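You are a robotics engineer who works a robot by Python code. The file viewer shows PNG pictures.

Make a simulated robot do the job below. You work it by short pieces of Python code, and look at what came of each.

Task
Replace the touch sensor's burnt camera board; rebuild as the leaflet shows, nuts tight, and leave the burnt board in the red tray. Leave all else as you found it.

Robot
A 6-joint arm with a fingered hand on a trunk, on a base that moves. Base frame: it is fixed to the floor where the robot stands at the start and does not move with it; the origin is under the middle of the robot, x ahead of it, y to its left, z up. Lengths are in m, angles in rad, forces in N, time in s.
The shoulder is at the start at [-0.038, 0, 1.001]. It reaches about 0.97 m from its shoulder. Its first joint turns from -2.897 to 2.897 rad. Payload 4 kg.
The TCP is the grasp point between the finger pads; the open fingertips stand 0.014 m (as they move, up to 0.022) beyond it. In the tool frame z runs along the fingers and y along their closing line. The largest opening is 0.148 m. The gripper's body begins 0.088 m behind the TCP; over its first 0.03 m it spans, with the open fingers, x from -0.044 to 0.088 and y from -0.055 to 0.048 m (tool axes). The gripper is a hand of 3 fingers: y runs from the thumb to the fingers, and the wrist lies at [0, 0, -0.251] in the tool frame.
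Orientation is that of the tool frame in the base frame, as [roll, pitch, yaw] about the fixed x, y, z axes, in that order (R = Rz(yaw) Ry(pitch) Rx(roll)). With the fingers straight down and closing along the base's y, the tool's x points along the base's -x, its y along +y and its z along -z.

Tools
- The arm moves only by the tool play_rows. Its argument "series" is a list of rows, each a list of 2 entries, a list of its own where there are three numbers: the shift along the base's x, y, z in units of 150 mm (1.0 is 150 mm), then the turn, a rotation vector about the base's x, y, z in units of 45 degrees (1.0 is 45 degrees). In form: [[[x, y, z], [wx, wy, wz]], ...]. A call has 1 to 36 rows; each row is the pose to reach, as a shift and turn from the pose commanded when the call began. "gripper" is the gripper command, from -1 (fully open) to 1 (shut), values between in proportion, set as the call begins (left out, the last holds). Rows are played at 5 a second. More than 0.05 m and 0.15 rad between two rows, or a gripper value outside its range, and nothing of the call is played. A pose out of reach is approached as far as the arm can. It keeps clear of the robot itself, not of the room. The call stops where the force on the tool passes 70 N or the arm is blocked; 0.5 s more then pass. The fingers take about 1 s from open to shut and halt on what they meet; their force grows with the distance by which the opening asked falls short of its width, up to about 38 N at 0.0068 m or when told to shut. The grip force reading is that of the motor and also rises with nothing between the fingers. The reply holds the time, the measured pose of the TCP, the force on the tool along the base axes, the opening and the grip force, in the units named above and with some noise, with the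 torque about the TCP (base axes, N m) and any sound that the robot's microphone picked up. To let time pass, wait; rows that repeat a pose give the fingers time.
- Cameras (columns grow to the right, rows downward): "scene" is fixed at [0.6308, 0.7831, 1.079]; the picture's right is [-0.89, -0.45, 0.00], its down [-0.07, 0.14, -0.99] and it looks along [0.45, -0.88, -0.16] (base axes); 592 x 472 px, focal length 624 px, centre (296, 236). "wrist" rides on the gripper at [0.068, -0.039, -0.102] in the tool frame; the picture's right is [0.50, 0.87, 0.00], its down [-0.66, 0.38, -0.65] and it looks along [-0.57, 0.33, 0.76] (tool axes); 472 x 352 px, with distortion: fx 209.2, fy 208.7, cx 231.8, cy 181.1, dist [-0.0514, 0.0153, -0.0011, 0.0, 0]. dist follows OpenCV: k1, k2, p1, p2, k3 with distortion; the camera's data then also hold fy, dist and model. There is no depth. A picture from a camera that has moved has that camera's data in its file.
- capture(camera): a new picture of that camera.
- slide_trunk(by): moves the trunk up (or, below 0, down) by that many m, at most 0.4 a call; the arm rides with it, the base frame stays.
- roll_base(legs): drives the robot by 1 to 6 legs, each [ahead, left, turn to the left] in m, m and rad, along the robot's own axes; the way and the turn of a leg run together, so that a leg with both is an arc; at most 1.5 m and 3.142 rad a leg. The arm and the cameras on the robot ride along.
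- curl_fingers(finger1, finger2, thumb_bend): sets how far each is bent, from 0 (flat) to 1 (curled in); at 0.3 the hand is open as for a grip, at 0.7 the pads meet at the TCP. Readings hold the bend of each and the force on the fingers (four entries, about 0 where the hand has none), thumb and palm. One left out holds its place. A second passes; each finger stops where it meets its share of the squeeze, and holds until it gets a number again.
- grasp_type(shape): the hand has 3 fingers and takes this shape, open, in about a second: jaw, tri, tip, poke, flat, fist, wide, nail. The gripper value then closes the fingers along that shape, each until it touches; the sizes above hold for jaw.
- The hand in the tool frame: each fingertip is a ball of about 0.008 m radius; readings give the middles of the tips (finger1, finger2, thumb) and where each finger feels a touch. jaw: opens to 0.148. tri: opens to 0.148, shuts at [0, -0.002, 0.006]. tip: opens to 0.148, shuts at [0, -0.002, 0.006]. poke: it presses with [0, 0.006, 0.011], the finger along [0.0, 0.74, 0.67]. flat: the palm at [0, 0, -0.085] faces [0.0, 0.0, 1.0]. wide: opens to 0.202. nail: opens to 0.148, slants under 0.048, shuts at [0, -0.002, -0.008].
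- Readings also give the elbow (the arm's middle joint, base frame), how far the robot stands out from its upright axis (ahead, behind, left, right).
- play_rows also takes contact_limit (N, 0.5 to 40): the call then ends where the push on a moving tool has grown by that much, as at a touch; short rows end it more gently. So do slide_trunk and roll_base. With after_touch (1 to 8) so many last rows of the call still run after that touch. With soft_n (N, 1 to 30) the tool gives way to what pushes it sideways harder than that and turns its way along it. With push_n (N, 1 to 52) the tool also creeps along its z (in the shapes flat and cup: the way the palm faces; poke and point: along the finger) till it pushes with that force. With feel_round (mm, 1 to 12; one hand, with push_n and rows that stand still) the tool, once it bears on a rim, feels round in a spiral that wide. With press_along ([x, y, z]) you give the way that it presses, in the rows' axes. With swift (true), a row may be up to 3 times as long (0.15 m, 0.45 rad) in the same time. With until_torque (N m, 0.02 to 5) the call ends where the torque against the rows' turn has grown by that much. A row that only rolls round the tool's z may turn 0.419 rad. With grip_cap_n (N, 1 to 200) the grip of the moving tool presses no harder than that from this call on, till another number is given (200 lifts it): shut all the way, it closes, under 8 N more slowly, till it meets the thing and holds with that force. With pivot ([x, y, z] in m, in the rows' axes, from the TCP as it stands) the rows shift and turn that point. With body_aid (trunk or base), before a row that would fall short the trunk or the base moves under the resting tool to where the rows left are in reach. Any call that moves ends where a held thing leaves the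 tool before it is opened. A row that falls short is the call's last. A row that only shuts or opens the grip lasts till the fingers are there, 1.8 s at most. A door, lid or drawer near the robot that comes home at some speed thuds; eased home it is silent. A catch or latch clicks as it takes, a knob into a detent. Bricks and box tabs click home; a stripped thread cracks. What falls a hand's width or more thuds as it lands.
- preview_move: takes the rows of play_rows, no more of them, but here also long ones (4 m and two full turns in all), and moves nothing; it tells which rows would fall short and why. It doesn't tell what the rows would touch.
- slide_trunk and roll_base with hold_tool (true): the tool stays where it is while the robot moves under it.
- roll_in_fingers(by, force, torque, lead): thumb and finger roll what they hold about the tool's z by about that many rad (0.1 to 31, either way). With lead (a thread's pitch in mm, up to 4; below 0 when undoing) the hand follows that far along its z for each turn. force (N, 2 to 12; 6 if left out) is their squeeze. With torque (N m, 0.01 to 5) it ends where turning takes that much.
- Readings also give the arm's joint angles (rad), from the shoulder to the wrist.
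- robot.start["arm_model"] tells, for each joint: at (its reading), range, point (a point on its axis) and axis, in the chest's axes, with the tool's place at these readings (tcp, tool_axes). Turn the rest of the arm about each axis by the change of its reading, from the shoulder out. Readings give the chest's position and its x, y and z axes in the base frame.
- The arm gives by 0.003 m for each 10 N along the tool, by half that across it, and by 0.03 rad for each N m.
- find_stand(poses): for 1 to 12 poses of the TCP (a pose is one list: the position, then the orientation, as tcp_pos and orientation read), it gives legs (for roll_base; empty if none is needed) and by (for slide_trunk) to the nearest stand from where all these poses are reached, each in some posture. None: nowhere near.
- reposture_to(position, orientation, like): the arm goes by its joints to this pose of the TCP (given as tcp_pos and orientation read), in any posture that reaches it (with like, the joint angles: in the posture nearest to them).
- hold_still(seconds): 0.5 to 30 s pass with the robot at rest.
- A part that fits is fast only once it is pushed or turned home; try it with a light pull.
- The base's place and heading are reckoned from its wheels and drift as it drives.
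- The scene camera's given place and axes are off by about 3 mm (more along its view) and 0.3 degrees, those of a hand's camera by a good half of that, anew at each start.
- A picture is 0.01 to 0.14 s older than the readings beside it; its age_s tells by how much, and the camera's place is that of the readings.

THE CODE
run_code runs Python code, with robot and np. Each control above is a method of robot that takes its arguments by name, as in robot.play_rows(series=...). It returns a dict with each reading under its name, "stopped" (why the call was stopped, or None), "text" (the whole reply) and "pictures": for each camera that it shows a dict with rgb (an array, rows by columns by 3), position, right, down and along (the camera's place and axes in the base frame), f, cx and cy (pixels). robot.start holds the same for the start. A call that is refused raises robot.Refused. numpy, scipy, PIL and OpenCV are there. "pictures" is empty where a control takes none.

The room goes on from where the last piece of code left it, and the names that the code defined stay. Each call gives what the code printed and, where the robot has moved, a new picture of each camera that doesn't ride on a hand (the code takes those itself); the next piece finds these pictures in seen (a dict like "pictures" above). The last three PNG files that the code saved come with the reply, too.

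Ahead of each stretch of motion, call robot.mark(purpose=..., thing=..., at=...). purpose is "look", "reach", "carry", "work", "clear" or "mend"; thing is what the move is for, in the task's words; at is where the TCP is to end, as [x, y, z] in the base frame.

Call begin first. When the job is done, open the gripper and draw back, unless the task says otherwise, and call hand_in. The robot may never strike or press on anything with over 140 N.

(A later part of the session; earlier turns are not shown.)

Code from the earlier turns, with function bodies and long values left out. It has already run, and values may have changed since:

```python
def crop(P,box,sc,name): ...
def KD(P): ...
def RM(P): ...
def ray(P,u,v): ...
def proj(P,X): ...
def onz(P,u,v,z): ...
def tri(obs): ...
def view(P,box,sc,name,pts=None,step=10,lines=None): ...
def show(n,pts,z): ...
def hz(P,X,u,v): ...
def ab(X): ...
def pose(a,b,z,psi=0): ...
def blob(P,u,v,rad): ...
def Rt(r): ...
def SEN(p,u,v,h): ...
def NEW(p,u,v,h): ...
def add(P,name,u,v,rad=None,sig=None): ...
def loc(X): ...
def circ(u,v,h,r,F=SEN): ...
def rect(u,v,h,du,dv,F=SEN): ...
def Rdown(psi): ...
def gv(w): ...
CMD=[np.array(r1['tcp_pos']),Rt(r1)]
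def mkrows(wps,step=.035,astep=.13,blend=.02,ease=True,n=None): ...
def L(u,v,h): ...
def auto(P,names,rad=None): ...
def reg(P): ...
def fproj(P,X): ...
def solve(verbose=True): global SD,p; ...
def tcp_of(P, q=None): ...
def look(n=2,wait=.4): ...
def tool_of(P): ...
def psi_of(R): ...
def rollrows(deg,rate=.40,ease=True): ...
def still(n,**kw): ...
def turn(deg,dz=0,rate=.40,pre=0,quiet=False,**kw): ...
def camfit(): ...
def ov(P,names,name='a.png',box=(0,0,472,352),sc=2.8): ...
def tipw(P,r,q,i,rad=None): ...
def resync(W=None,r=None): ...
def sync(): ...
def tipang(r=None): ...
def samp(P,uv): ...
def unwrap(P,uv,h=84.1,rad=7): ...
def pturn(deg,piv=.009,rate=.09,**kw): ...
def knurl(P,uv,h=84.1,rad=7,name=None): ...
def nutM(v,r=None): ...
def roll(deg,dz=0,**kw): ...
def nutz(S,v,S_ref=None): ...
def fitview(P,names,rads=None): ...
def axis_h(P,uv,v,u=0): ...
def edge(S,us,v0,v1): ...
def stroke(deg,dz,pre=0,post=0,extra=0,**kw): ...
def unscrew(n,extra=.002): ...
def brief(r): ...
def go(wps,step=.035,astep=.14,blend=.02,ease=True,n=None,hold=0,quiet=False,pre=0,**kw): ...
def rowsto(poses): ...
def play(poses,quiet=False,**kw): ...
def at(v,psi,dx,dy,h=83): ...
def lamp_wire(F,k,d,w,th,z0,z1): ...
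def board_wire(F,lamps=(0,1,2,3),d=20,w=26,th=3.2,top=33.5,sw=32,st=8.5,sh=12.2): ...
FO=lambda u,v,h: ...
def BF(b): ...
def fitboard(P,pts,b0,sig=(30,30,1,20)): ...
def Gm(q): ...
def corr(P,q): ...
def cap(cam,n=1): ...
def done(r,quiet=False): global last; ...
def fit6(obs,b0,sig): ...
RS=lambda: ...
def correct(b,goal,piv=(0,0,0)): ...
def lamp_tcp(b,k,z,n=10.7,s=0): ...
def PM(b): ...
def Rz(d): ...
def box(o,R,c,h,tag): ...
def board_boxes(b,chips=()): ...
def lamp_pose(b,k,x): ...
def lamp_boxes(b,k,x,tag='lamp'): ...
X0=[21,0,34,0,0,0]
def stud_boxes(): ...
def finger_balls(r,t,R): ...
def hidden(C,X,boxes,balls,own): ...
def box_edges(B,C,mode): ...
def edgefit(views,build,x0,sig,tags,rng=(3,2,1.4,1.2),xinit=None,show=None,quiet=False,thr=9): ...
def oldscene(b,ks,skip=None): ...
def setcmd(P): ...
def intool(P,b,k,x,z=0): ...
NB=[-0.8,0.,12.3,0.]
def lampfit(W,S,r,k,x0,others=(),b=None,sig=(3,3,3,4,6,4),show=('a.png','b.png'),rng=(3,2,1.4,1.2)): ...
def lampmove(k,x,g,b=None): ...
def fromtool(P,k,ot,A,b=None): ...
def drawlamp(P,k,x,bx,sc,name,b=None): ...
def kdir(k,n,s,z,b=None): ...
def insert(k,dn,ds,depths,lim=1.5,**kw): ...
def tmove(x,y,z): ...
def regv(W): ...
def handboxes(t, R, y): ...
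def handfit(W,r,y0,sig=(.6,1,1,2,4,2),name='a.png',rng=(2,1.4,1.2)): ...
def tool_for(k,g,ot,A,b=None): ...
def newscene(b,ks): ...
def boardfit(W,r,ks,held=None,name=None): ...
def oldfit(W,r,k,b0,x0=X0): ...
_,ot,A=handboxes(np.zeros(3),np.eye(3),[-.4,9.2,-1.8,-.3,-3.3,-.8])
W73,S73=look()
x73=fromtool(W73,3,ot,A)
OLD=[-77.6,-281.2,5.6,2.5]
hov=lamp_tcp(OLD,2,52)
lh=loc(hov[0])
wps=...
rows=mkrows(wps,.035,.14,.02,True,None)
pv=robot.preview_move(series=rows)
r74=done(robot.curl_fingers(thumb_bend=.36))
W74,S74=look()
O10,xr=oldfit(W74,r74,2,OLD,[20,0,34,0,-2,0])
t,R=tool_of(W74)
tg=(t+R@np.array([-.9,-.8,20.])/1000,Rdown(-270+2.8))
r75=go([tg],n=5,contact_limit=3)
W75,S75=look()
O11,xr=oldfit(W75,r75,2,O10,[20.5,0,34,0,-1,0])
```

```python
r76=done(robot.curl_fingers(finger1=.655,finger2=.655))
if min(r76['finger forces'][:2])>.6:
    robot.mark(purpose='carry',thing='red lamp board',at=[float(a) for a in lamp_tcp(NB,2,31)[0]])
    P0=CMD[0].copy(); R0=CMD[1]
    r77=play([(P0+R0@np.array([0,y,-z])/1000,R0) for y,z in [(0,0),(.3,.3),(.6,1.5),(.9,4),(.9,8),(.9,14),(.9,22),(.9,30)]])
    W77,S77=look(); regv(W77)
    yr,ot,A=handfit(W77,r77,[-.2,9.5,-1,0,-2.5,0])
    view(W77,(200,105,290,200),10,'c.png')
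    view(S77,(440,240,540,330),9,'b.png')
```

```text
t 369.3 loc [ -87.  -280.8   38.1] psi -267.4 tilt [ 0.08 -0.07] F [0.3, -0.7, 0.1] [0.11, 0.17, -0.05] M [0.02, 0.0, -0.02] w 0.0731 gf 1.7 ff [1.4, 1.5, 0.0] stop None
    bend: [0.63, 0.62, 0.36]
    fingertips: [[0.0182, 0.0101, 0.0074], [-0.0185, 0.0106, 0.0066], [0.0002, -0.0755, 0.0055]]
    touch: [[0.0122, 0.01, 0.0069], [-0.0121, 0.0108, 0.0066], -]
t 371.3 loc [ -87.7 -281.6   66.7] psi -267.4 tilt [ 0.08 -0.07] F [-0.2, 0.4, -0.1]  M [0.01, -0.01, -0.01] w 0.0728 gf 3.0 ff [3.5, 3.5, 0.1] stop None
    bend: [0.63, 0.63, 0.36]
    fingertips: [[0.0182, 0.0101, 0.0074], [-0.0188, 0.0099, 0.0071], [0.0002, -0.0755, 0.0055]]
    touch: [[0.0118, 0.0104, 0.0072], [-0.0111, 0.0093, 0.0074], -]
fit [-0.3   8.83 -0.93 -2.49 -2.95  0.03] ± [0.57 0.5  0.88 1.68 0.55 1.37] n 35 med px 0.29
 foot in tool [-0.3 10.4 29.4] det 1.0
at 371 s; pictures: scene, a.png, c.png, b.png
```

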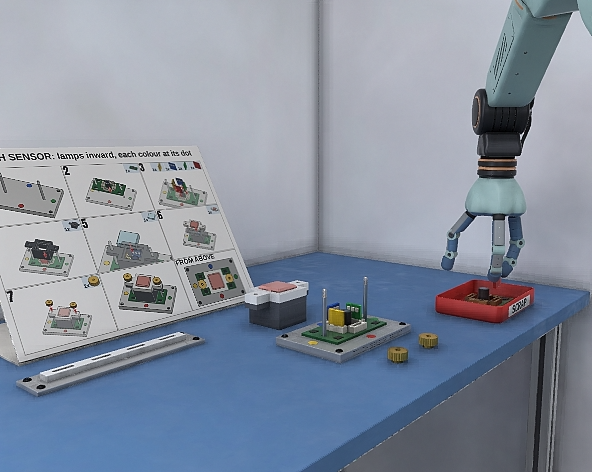

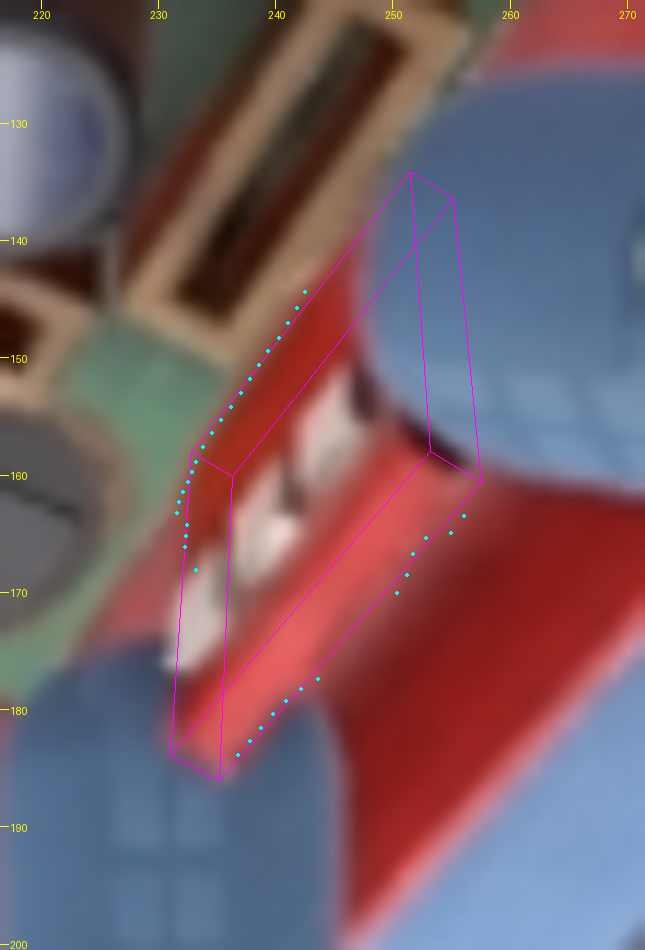

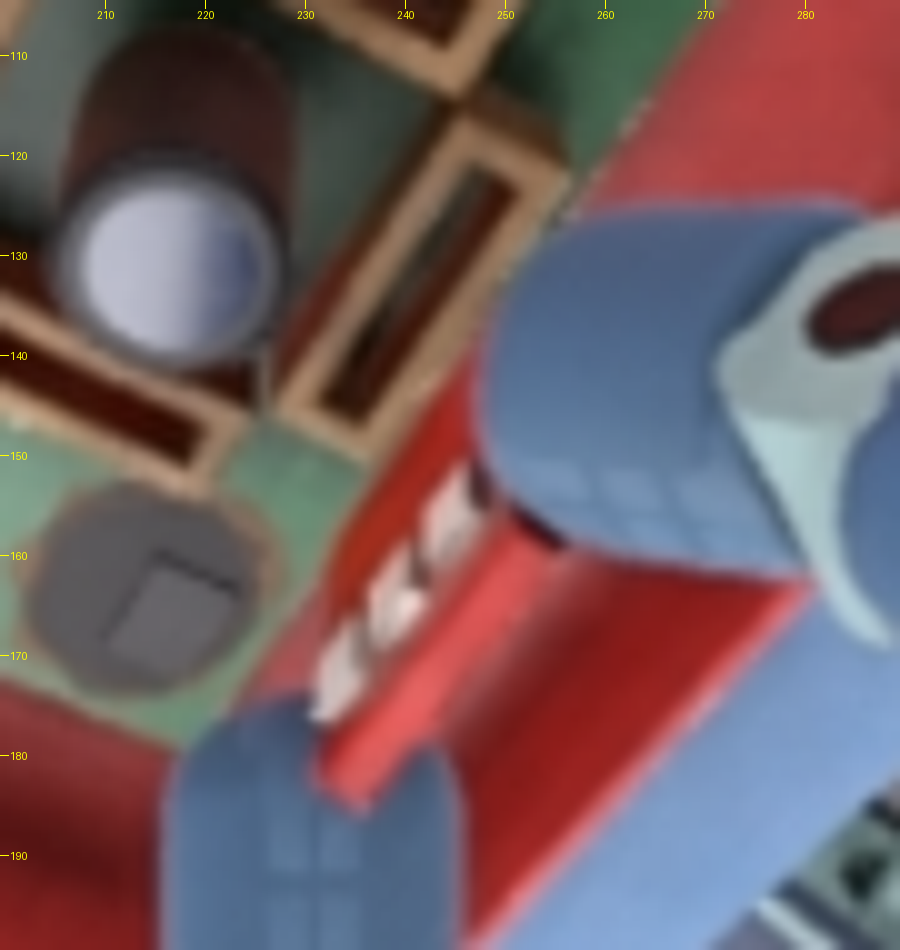

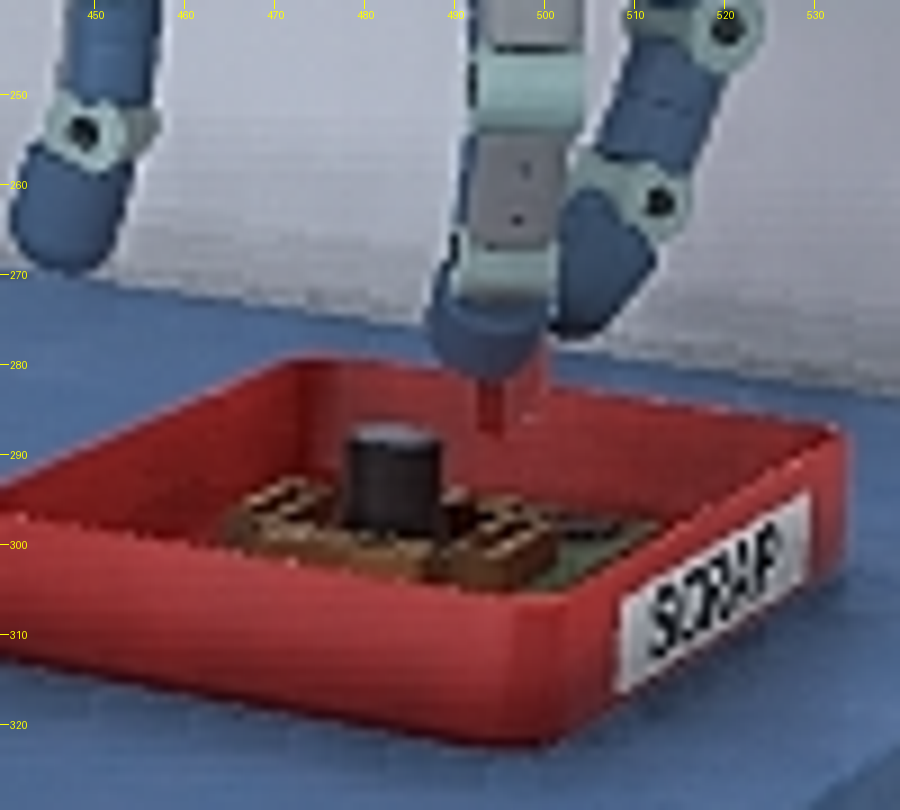

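```python
NB=[0.1,0.2,12.3,0.]
_,ot,A=handboxes(np.zeros(3),np.eye(3),[-.1,8.9,-.9,-.5,-2.9,0])
hov=tool_for(2,[21,0,47.5,0,-.5,0],ot,A); lh=loc(hov[0]); l0=loc(CMD[0]); print(lh,psi_of(hov[1]))
wps=[(L(l0[0],l0[1],95),CMD[1]),(L(-45,-160,122),Rdown(-268)),(L(lh[0],lh[1],122),hov[1]),(L(lh[0],lh[1],75),hov[1]),hov]
pv=robot.preview_move(series=mkrows(wps,.03,.14,.015,True,None)); print(pv['text'][:300])
if 'every row is in reach' in pv['text']:
    r78=go(wps,step=.03,blend=.015); print(r78['joint angles'])
    W78,S78=look()
    view(W78,(0,0,472,352),2,'b.png',step=0)
    view(S78,(290,260,410,360),8,'a.png')
```

```text
[-11.9696   0.1777  59.2735] -269.50043856271344
every row is in reach
fingertips at the last pose, as now bent (base frame): [[0.935, -0.013, 0.853], [0.944, 0.022, 0.853], [1.023, -0.015, 0.858]]
t 374.8 loc [-13.4  -1.9  58.3] psi -269.6 tilt [ 2.04 -0.73] F [-0.3, -1.0, -0.3]  M [0.01, -0.04, -0.02] w 0.0728 gf 3.4 ff [3.5, 3.5, 0.1] stop None
    bend: [0.63, 0.63, 0.36]
    fingertips: [[0.0182, 0.0101, 0.0074], [-0.0188, 0.0099, 0.0071], [0.0002, -0.0755, 0.0055]]
    touch: [[0.0129, 0.0098, 0.0066], [-0.0113, 0.0102, 0.0065], -]
[0.452, 0.253, 0.0, 1.913, 0.134, 0.764, 2.833]
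at 375 s; pictures: scene, b.png, a.png
```

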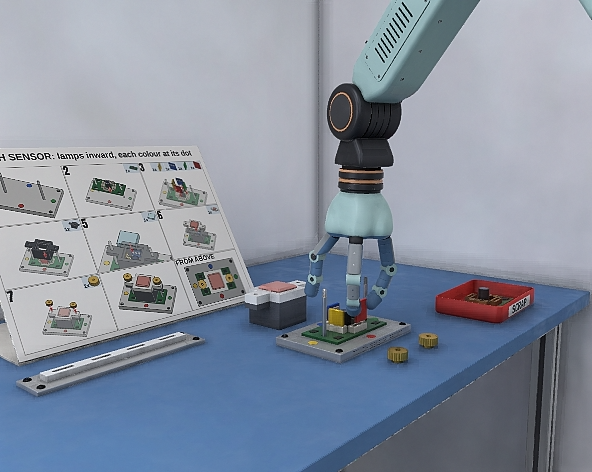

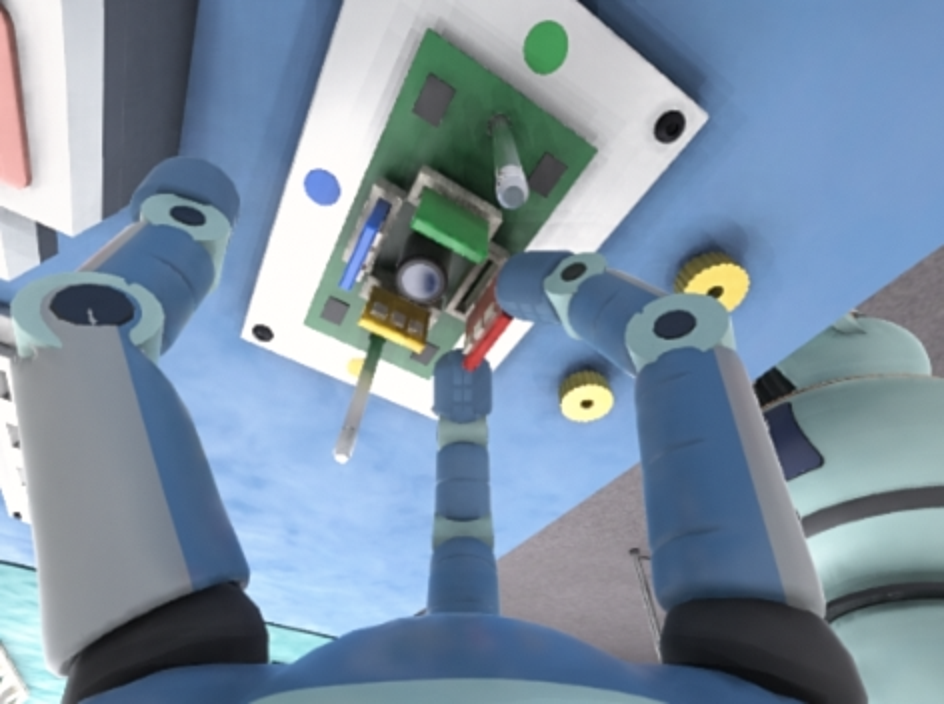

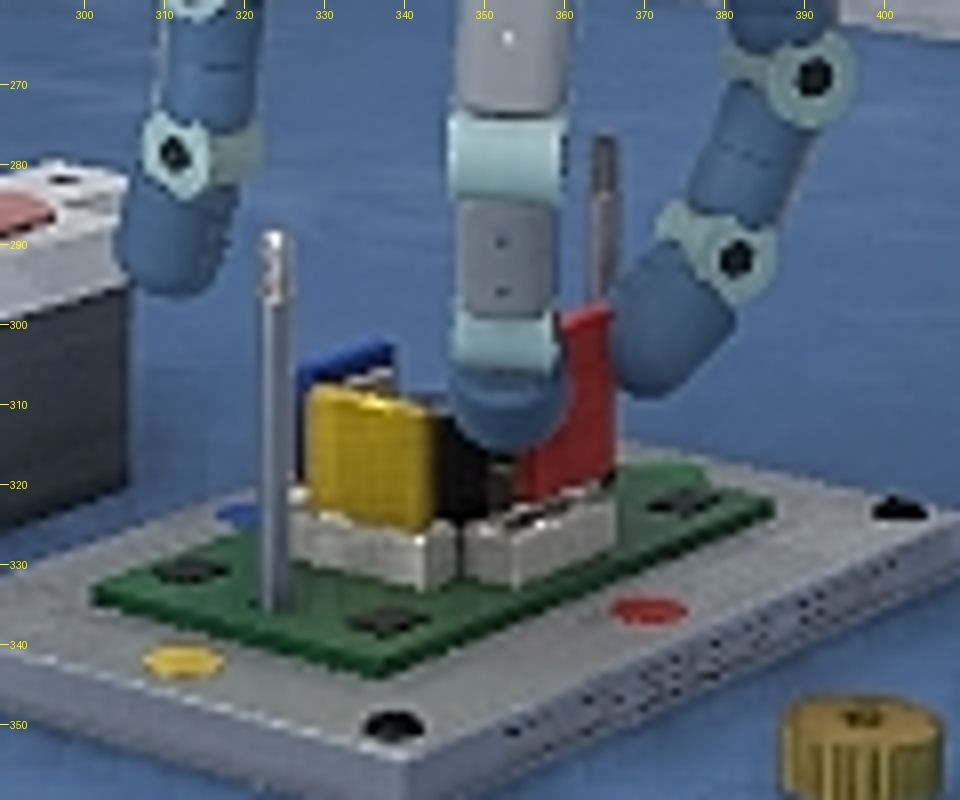

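```python
t,R=fitview(W78,['grn','blue','sNR','sFL'])
bW=boardfit(W78,r78,[0,1,3],yr)
yr2,ot2,A2=handfit(W78,r78,[-.1,8.9,-.9,-.5,-2.9,0],name='c.png')
NB=[bW[0],bW[1],12.3,bW[3]]
x78=fromtool(W78,2,ot,A); x78b=fromtool(W78,2,ot2,A2)
xs=lampfit(W78,S78,r78,2,x78,others=[0,1,3],sig=(1,1,1,1,2,1),rng=(2,1.4,1.2))
drawlamp(W78,2,x78b,(215,115,275,195),12,'a.png')
```

```text
view [-15.6  -1.8  59.3] psi -269.5 d [-0.8   0.44 -1.19 -0.01  0.03 -0.03] res [-0.   0.1  0.1 -0.   0.   0.2 -0.1 -0.4]
fit [ 0.56 -0.49 13.23  0.11] ± [0.03 0.07 0.15 0.06] n 486 med px 0.30
fit [-0.15  8.29 -0.75  0.65 -3.42 -1.2 ] ± [0.57 0.43 0.91 0.96 0.44 1.49] n 42 med px 0.10
 foot in tool [-0.8 10.1 29.6] det 1.0
lamp [25.13  1.23 47.6  -0.09 -0.73  0.07] foot [25.52  1.26 17.2 ]
lamp [24.52  1.17 47.47  1.05 -1.26 -1.09] foot [25.2   0.61 17.08]
fit [25.    1.85 46.35 -0.42 -1.17 -3.25] ± [0.16 0.8  0.28 0.65 0.39 1.66] n 77 med px 0.17
 bottom at s=-12: [ 25.5 -11.9  16.7]
 bottom at s=0: [25.6  0.1 16. ]
 bottom at s=12: [25.7 12.1 15.3]
at 375 s; pictures: c.png, b.png, a.png
```

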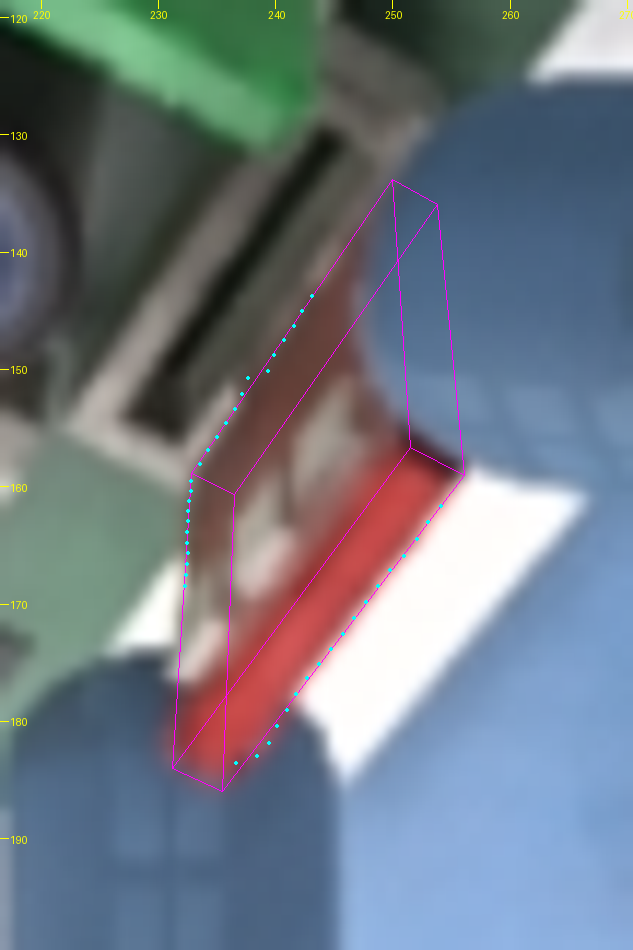

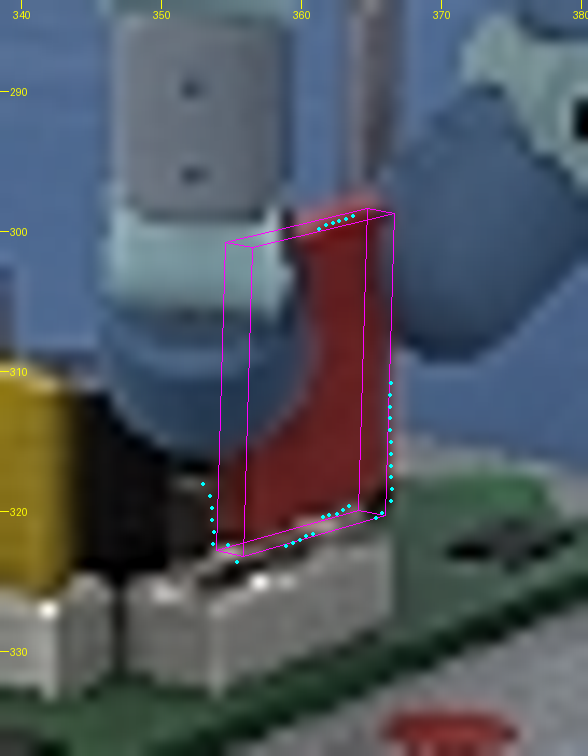

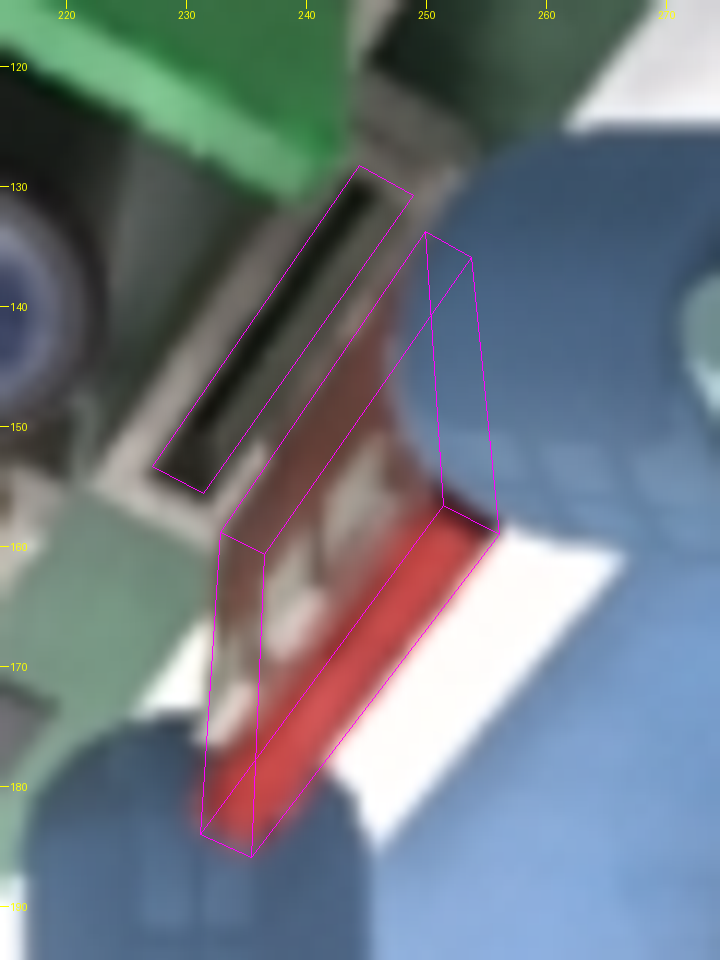

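```python
ot,A=ot2,A2
r79=go([(CMD[0]+kdir(2,-4.3,-.7,-1.8),CMD[1])],n=2,contact_limit=2)
W79,S79=look()
t,R=fitview(W79,['grn','blue','sNR','sFL'])
bW=boardfit(W79,r79,[0,1,3],yr2)
NB=[bW[0],bW[1],12.3,bW[3]]
x79=fromtool(W79,2,ot,A)
drawlamp(W79,2,x79,(215,115,275,195),12,'a.png')
drawlamp(S79,2,x79,(335,285,380,340),18,'b.png')
```

```text
t 375.7 loc [-10.8   0.1  56.7] psi -269.4 tilt [ 2.15 -0.75] F [0.2, 1.0, 0.4]  M [0.01, 0.03, -0.02] w 0.0728 gf 3.6 ff [3.5, 3.5, 0.1] stop None
    bend: [0.63, 0.63, 0.36]
    fingertips: [[0.0182, 0.0101, 0.0074], [-0.0188, 0.0099, 0.0071], [0.0002, -0.0755, 0.0055]]
    touch: [[0.012, 0.0107, 0.0064], [-0.0118, 0.0097, 0.0071], -]
view [-11.1   0.8  57.3] psi -269.5 d [ 0.18 -0.78 -0.56 -0.02  0.   -0.02] res [-0.1 -0.   0.2 -0.1  0.   0.1 -0.1 -0.1]
fit [ 0.52 -0.46 13.01  0.15] ± [0.04 0.07 0.16 0.06] n 442 med px 0.29
lamp [19.93 -1.34 45.37  1.04 -1.15 -1.04] foot [20.55 -1.88 14.98]
at 376 s; pictures: scene, a.png, b.png
```

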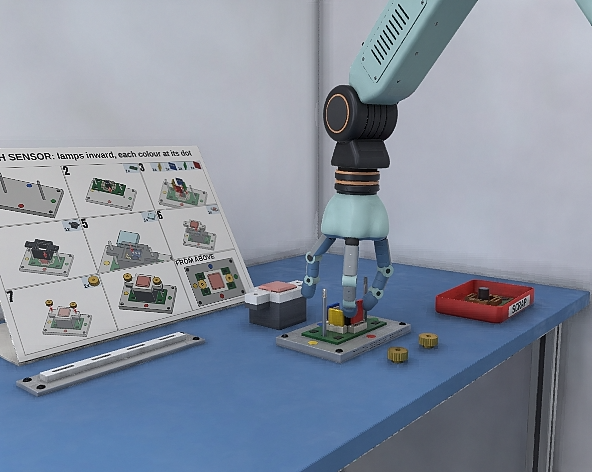

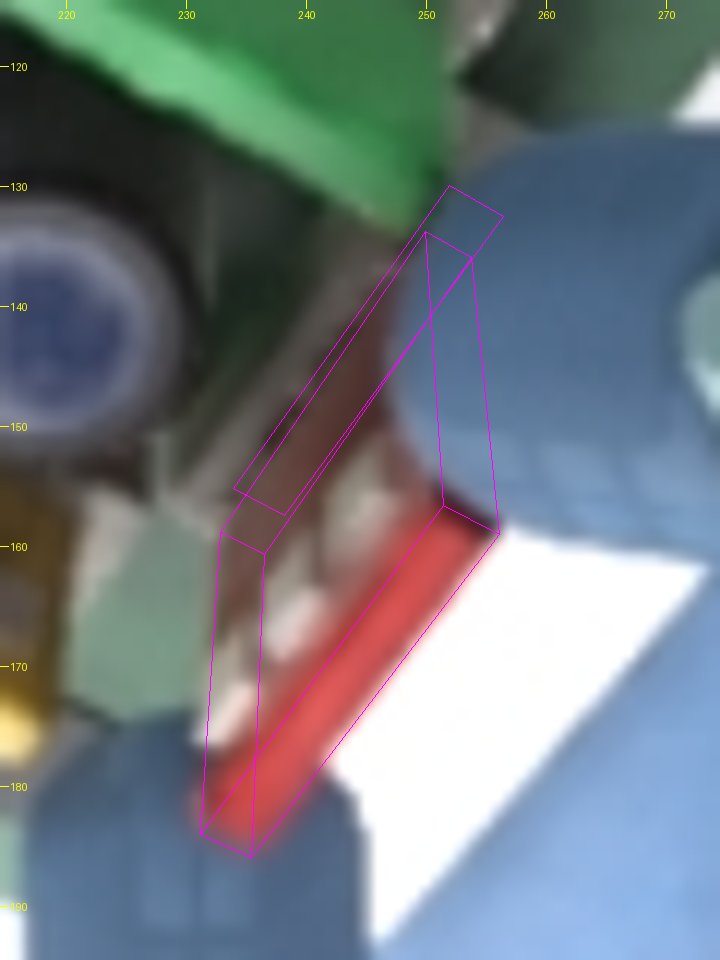

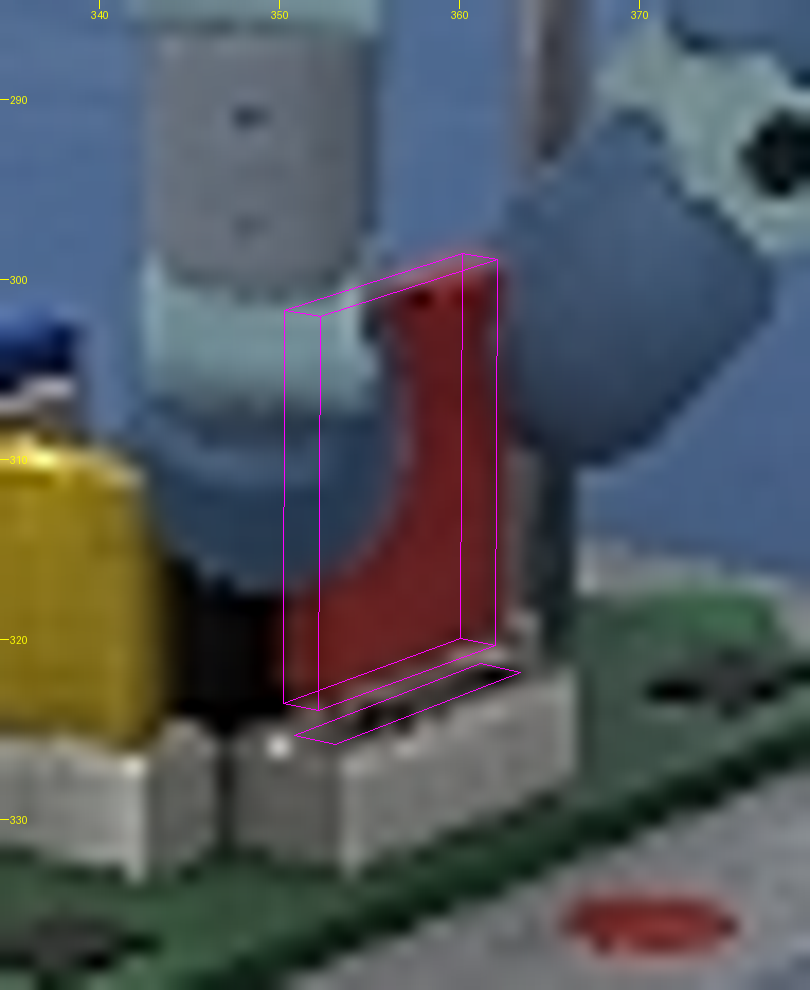

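```python
robot.mark(purpose='work',thing='red lamp board',at=[float(a) for a in CMD[0]+kdir(2,.4,1,-12.5)])
r80=insert(2,.4,1.0,[.2,.7,1.4,2.2,3.1,4.2,5.6,7.2,8.8,10.2,11.3,12.1,12.7],lim=2.2)
W80,S80=look()
t,R=fitview(W80,['grn','blue','sNR','sFL'])
x80=fromtool(W80,2,ot,A)
drawlamp(W80,2,x80,(215,115,275,195),12,'a.png')
drawlamp(S80,2,x80,(335,285,380,340),18,'b.png')
```

```text
t 377.9 loc [-7.8 -1.2 54. ] psi -269.4 tilt [ 2.04 -0.72] F [0.1, 0.3, 1.5]  M [0.0, -0.01, -0.02] w 0.0728 gf 4.4 ff [4.0, 3.8, 0.0] stop stopped in row 8: the force on the tool changed by as much as was asked; the commanded pose now lies on the row's line, as far along as the tool got
    bend: [0.63, 0.63, 0.36]
    fingertips: [[0.0182, 0.0101, 0.0074], [-0.0188, 0.0099, 0.0071], [0.0002, -0.0755, 0.0055]]
    touch: [[0.0121, 0.0094, 0.007], [-0.0108, 0.0097, 0.0076], -]
view [-9.9 -1.  53.8] psi -269.5 d [-0.72 -0.28 -0.16 -0.02  0.03 -0.03] res [-0.1 -0.   0.   0.   0.2  0.2 -0.1 -0.4]
lamp [18.78  0.37 41.89  1.02 -1.11 -1.08] foot [19.38 -0.19 11.5 ]
at 378 s; pictures: scene, a.png, b.png
```

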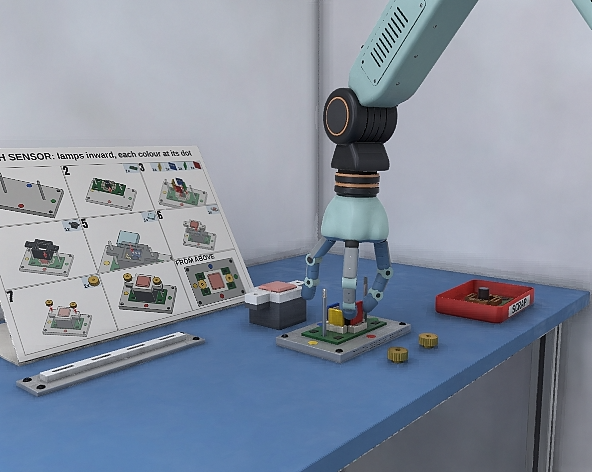

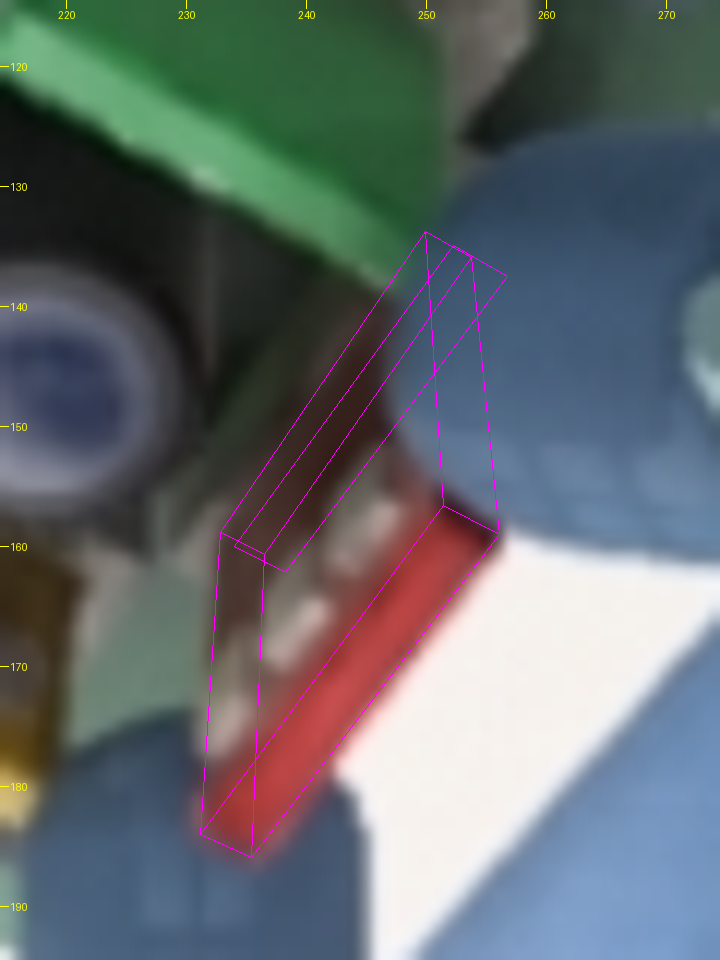

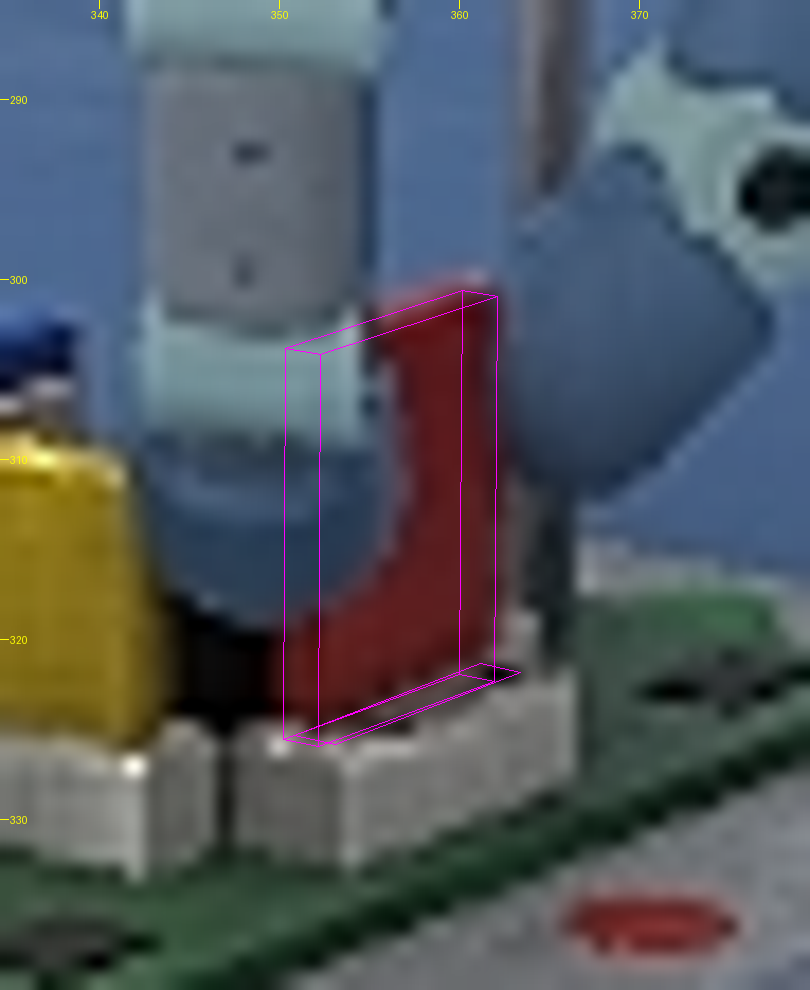

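```python
robot.mark(purpose='mend',thing='red lamp board',at=[float(a) for a in CMD[0]+kdir(2,1.3,0,1.8)])
P0=CMD[0].copy()
r81=play([(P0+kdir(2,n,0,z),CMD[1]) for n,z in [(0,1.6),(.7,2.2),(1.3,1.9)]])
W81,S81=look()
t,R=fitview(W81,['grn','blue','sNR','sFL'])
bW=boardfit(W81,r81,[0,1,3],yr2)
NB=[bW[0],bW[1],12.3,bW[3]]
yr3,ot3,A3=handfit(W81,r81,[-.15,8.3,-1.3,0,-3.4,-.8],name='c.png')
x81=fromtool(W81,2,ot,A); x81=fromtool(W81,2,ot3,A3)
drawlamp(W81,2,x81,(215,115,275,195),12,'a.png')
drawlamp(S81,2,x81,(335,285,380,340),18,'b.png')
```

```text
t 378.6 loc [-9.6  0.1 54.9] psi -269.4 tilt [ 2.15 -0.75] F [0.6, 0.0, -0.5]  M [-0.01, 0.01, 0.01] w 0.0728 gf 3.4 ff [3.5, 3.6, 0.0] stop None
    bend: [0.63, 0.63, 0.36]
    fingertips: [[0.0182, 0.0101, 0.0074], [-0.0188, 0.0099, 0.0071], [0.0002, -0.0755, 0.0055]]
    touch: [[0.0121, 0.0099, 0.0073], [-0.0119, 0.0102, 0.0064], -]
view [-10.8  -0.   55.4] psi -269.5 d [ 0.03 -0.58  0.1  -0.02  0.01 -0.01] res [-0.1 -0.   0.1  0.1  0.1  0.  -0.1 -0.2]
fit [ 0.55 -0.43 12.88  0.09] ± [0.04 0.07 0.16 0.06] n 416 med px 0.29
fit [-0.24  8.15 -1.4   0.24 -4.04 -1.71] ± [0.57 0.41 0.85 0.81 0.42 1.38] n 40 med px 0.11
 foot in tool [-1.1 10.3 28.9] det 1.0
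lamp [19.62 -0.52 43.52  1.06 -1.17 -1.01] foot [20.26 -1.05 13.13]
lamp [19.51 -0.61 44.17  0.65 -1.79 -1.54] foot [20.47 -1.42 13.8 ]
at 379 s; pictures: scene, c.png, a.png, b.png
```

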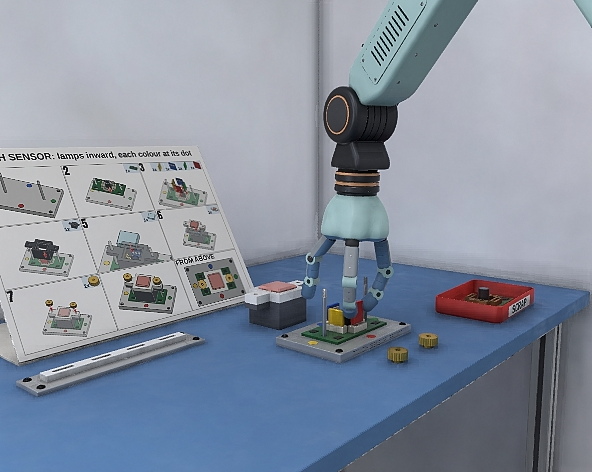

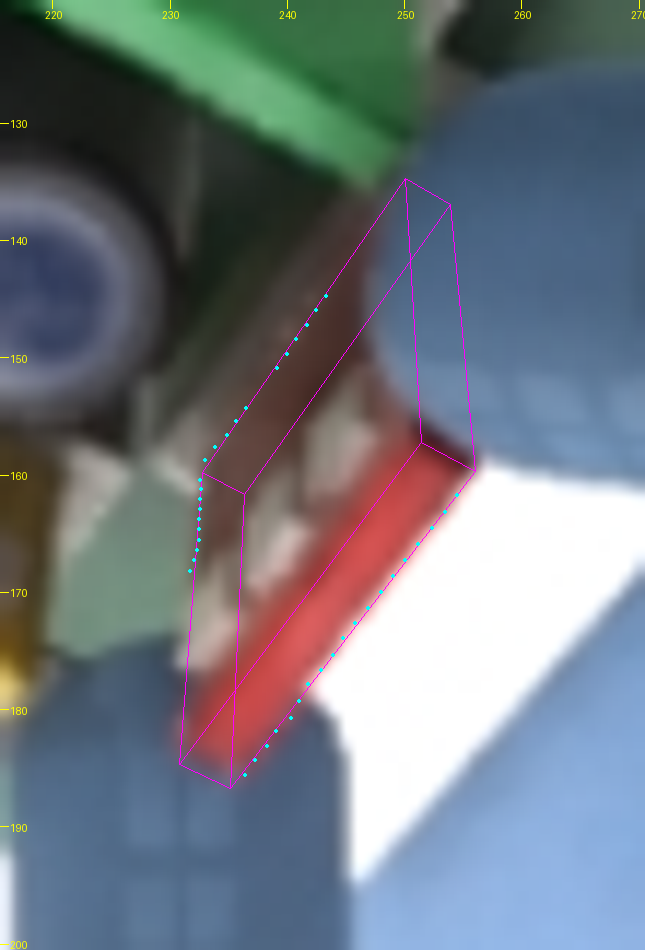

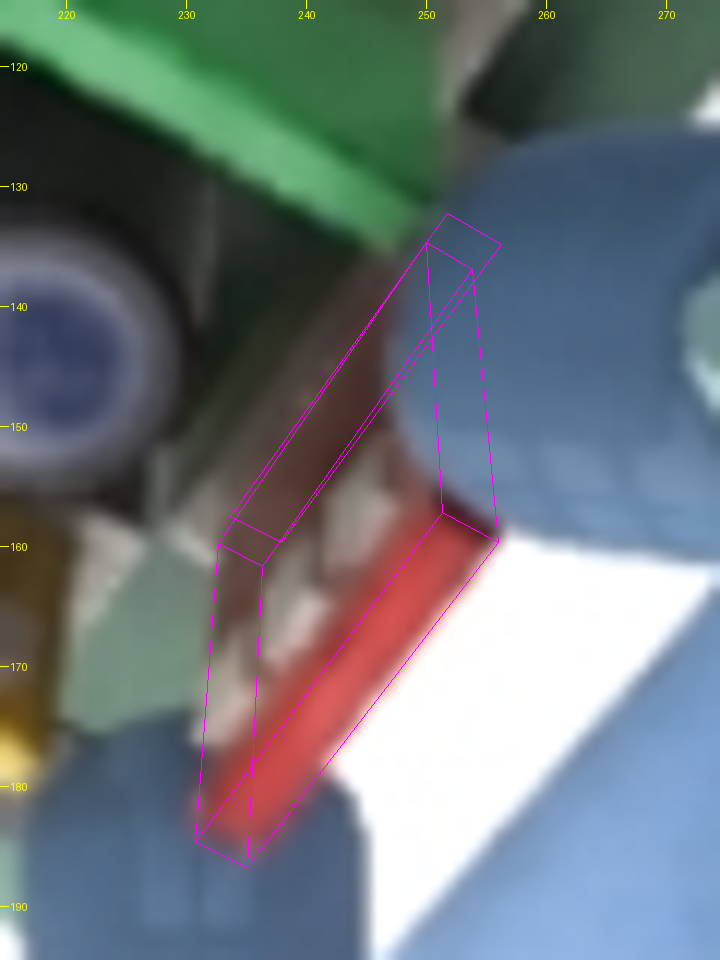

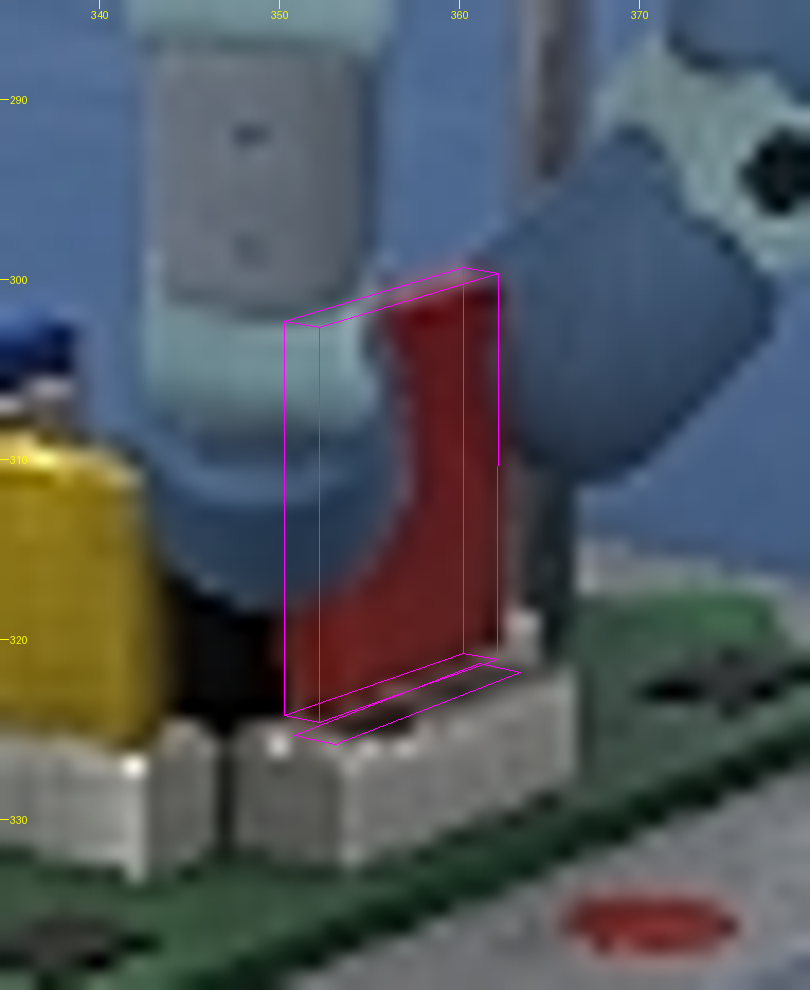

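```python
ot,A=ot3,A3
robot.mark(purpose='work',thing='red lamp board',at=[float(a) for a in CMD[0]+kdir(2,1.4,.7,-11)])
r82=insert(2,1.4,.7,[0,.5,1.2,2.,3.,4.2,5.6,7.2,8.7,9.9,10.8,11.5],lim=2.2)
W82,S82=look()
t,R=fitview(W82,['grn','blue','sNR','sFL'])
x82=fromtool(W82,2,ot,A)
drawlamp(W82,2,x82,(215,115,275,195),12,'a.png')
drawlamp(S82,2,x82,(335,285,380,340),18,'b.png')
```

```text
t 380.5 loc [-12.   -1.   53.8] psi -269.6 tilt [ 2.15 -0.75] F [-0.6, 0.3, 1.1]  M [-0.03, 0.0, 0.0] w 0.0727 gf 3.7 ff [3.9, 4.0, 0.0] stop stopped in row 7: the force on the tool changed by as much as was asked; the commanded pose now lies on the row's line, as far along as the tool got
    bend: [0.63, 0.63, 0.36]
    fingertips: [[0.0182, 0.0101, 0.0074], [-0.0188, 0.0099, 0.0071], [0.0002, -0.0755, 0.0055]]
    touch: [[0.0122, 0.0095, 0.0063], [-0.0124, 0.0104, 0.0072], -]
view [-12.2  -1.3  53.6] psi -269.5 d [ 0.07 -0.62 -0.73 -0.02  0.01 -0.04] res [-0.   0.   0.2 -0.1  0.   0.1 -0.2 -0.3]
lamp [20.98  0.66 42.33  0.68 -1.81 -1.52] foot [21.95 -0.14 11.96]
at 380 s; pictures: scene, a.png, b.png
```

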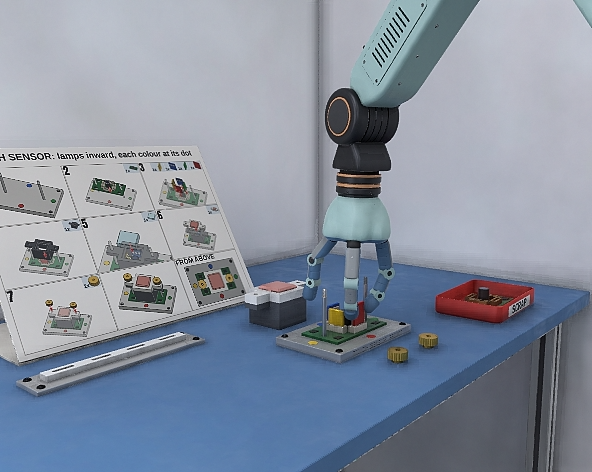

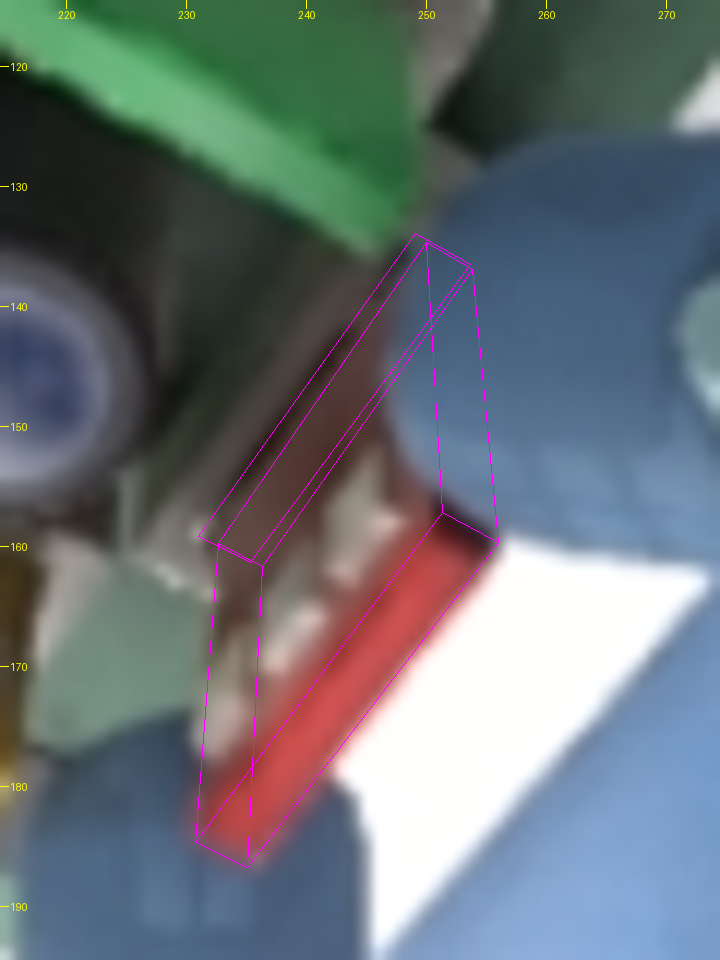

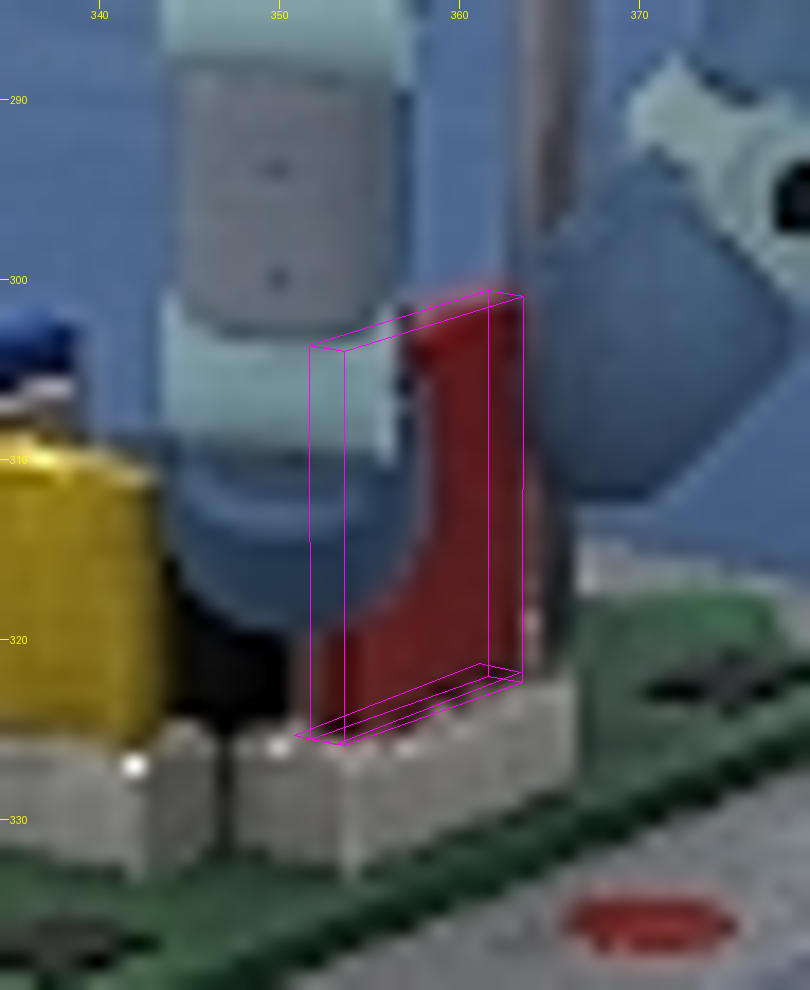

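```python
P0=CMD[0].copy()
r83=play([(P0+kdir(2,n,0,z),CMD[1]) for n,z in [(-.3,.6),(-.7,.4),(-1.,0),(-1.,-.6),(-1,-1.4),(-1,-2.5),(-.9,-4),(-.8,-5.6),(-.7,-7.2),(-.6,-8.4),(-.6,-9.2),(-.6,-9.9)]],contact_limit=2.2)
W83,S83=look()
t,R=fitview(W83,['grn','blue','sNR','sFL'])
x83=fromtool(W83,2,ot,A)
drawlamp(W83,2,x83,(215,115,275,195),12,'a.png')
drawlamp(S83,2,x83,(335,285,380,340),18,'b.png')
```

```text
t 382.4 loc [-10.6  -1.5  53.6] psi -269.6 tilt [ 2.04 -0.73] F [-0.5, 0.7, 1.6]  M [0.0, 0.03, 0.02] w 0.0723 gf 3.9 ff [3.5, 3.9, 0.0] stop stopped in row 7: the force on the tool changed by as much as was asked; the commanded pose now lies on the row's line, as far along as the tool got
    bend: [0.64, 0.62, 0.36]
    fingertips: [[0.0163, 0.0086, 0.006], [-0.0188, 0.0093, 0.0073], [0.0002, -0.0755, 0.0055]]
    touch: [[0.011, 0.0093, 0.0071], [-0.0127, 0.0102, 0.0071], -]
view [-11.3  -2.1  53. ] psi -269.5 d [-0.26 -0.97 -0.81 -0.04  0.02 -0.02] res [-0.1  0.   0.  -0.   0.2  0.1 -0.  -0.5]
lamp [20.1   1.43 41.73  0.64 -1.76 -1.63] foot [21.04  0.58 11.36]
at 382 s; pictures: scene, a.png, b.png
```

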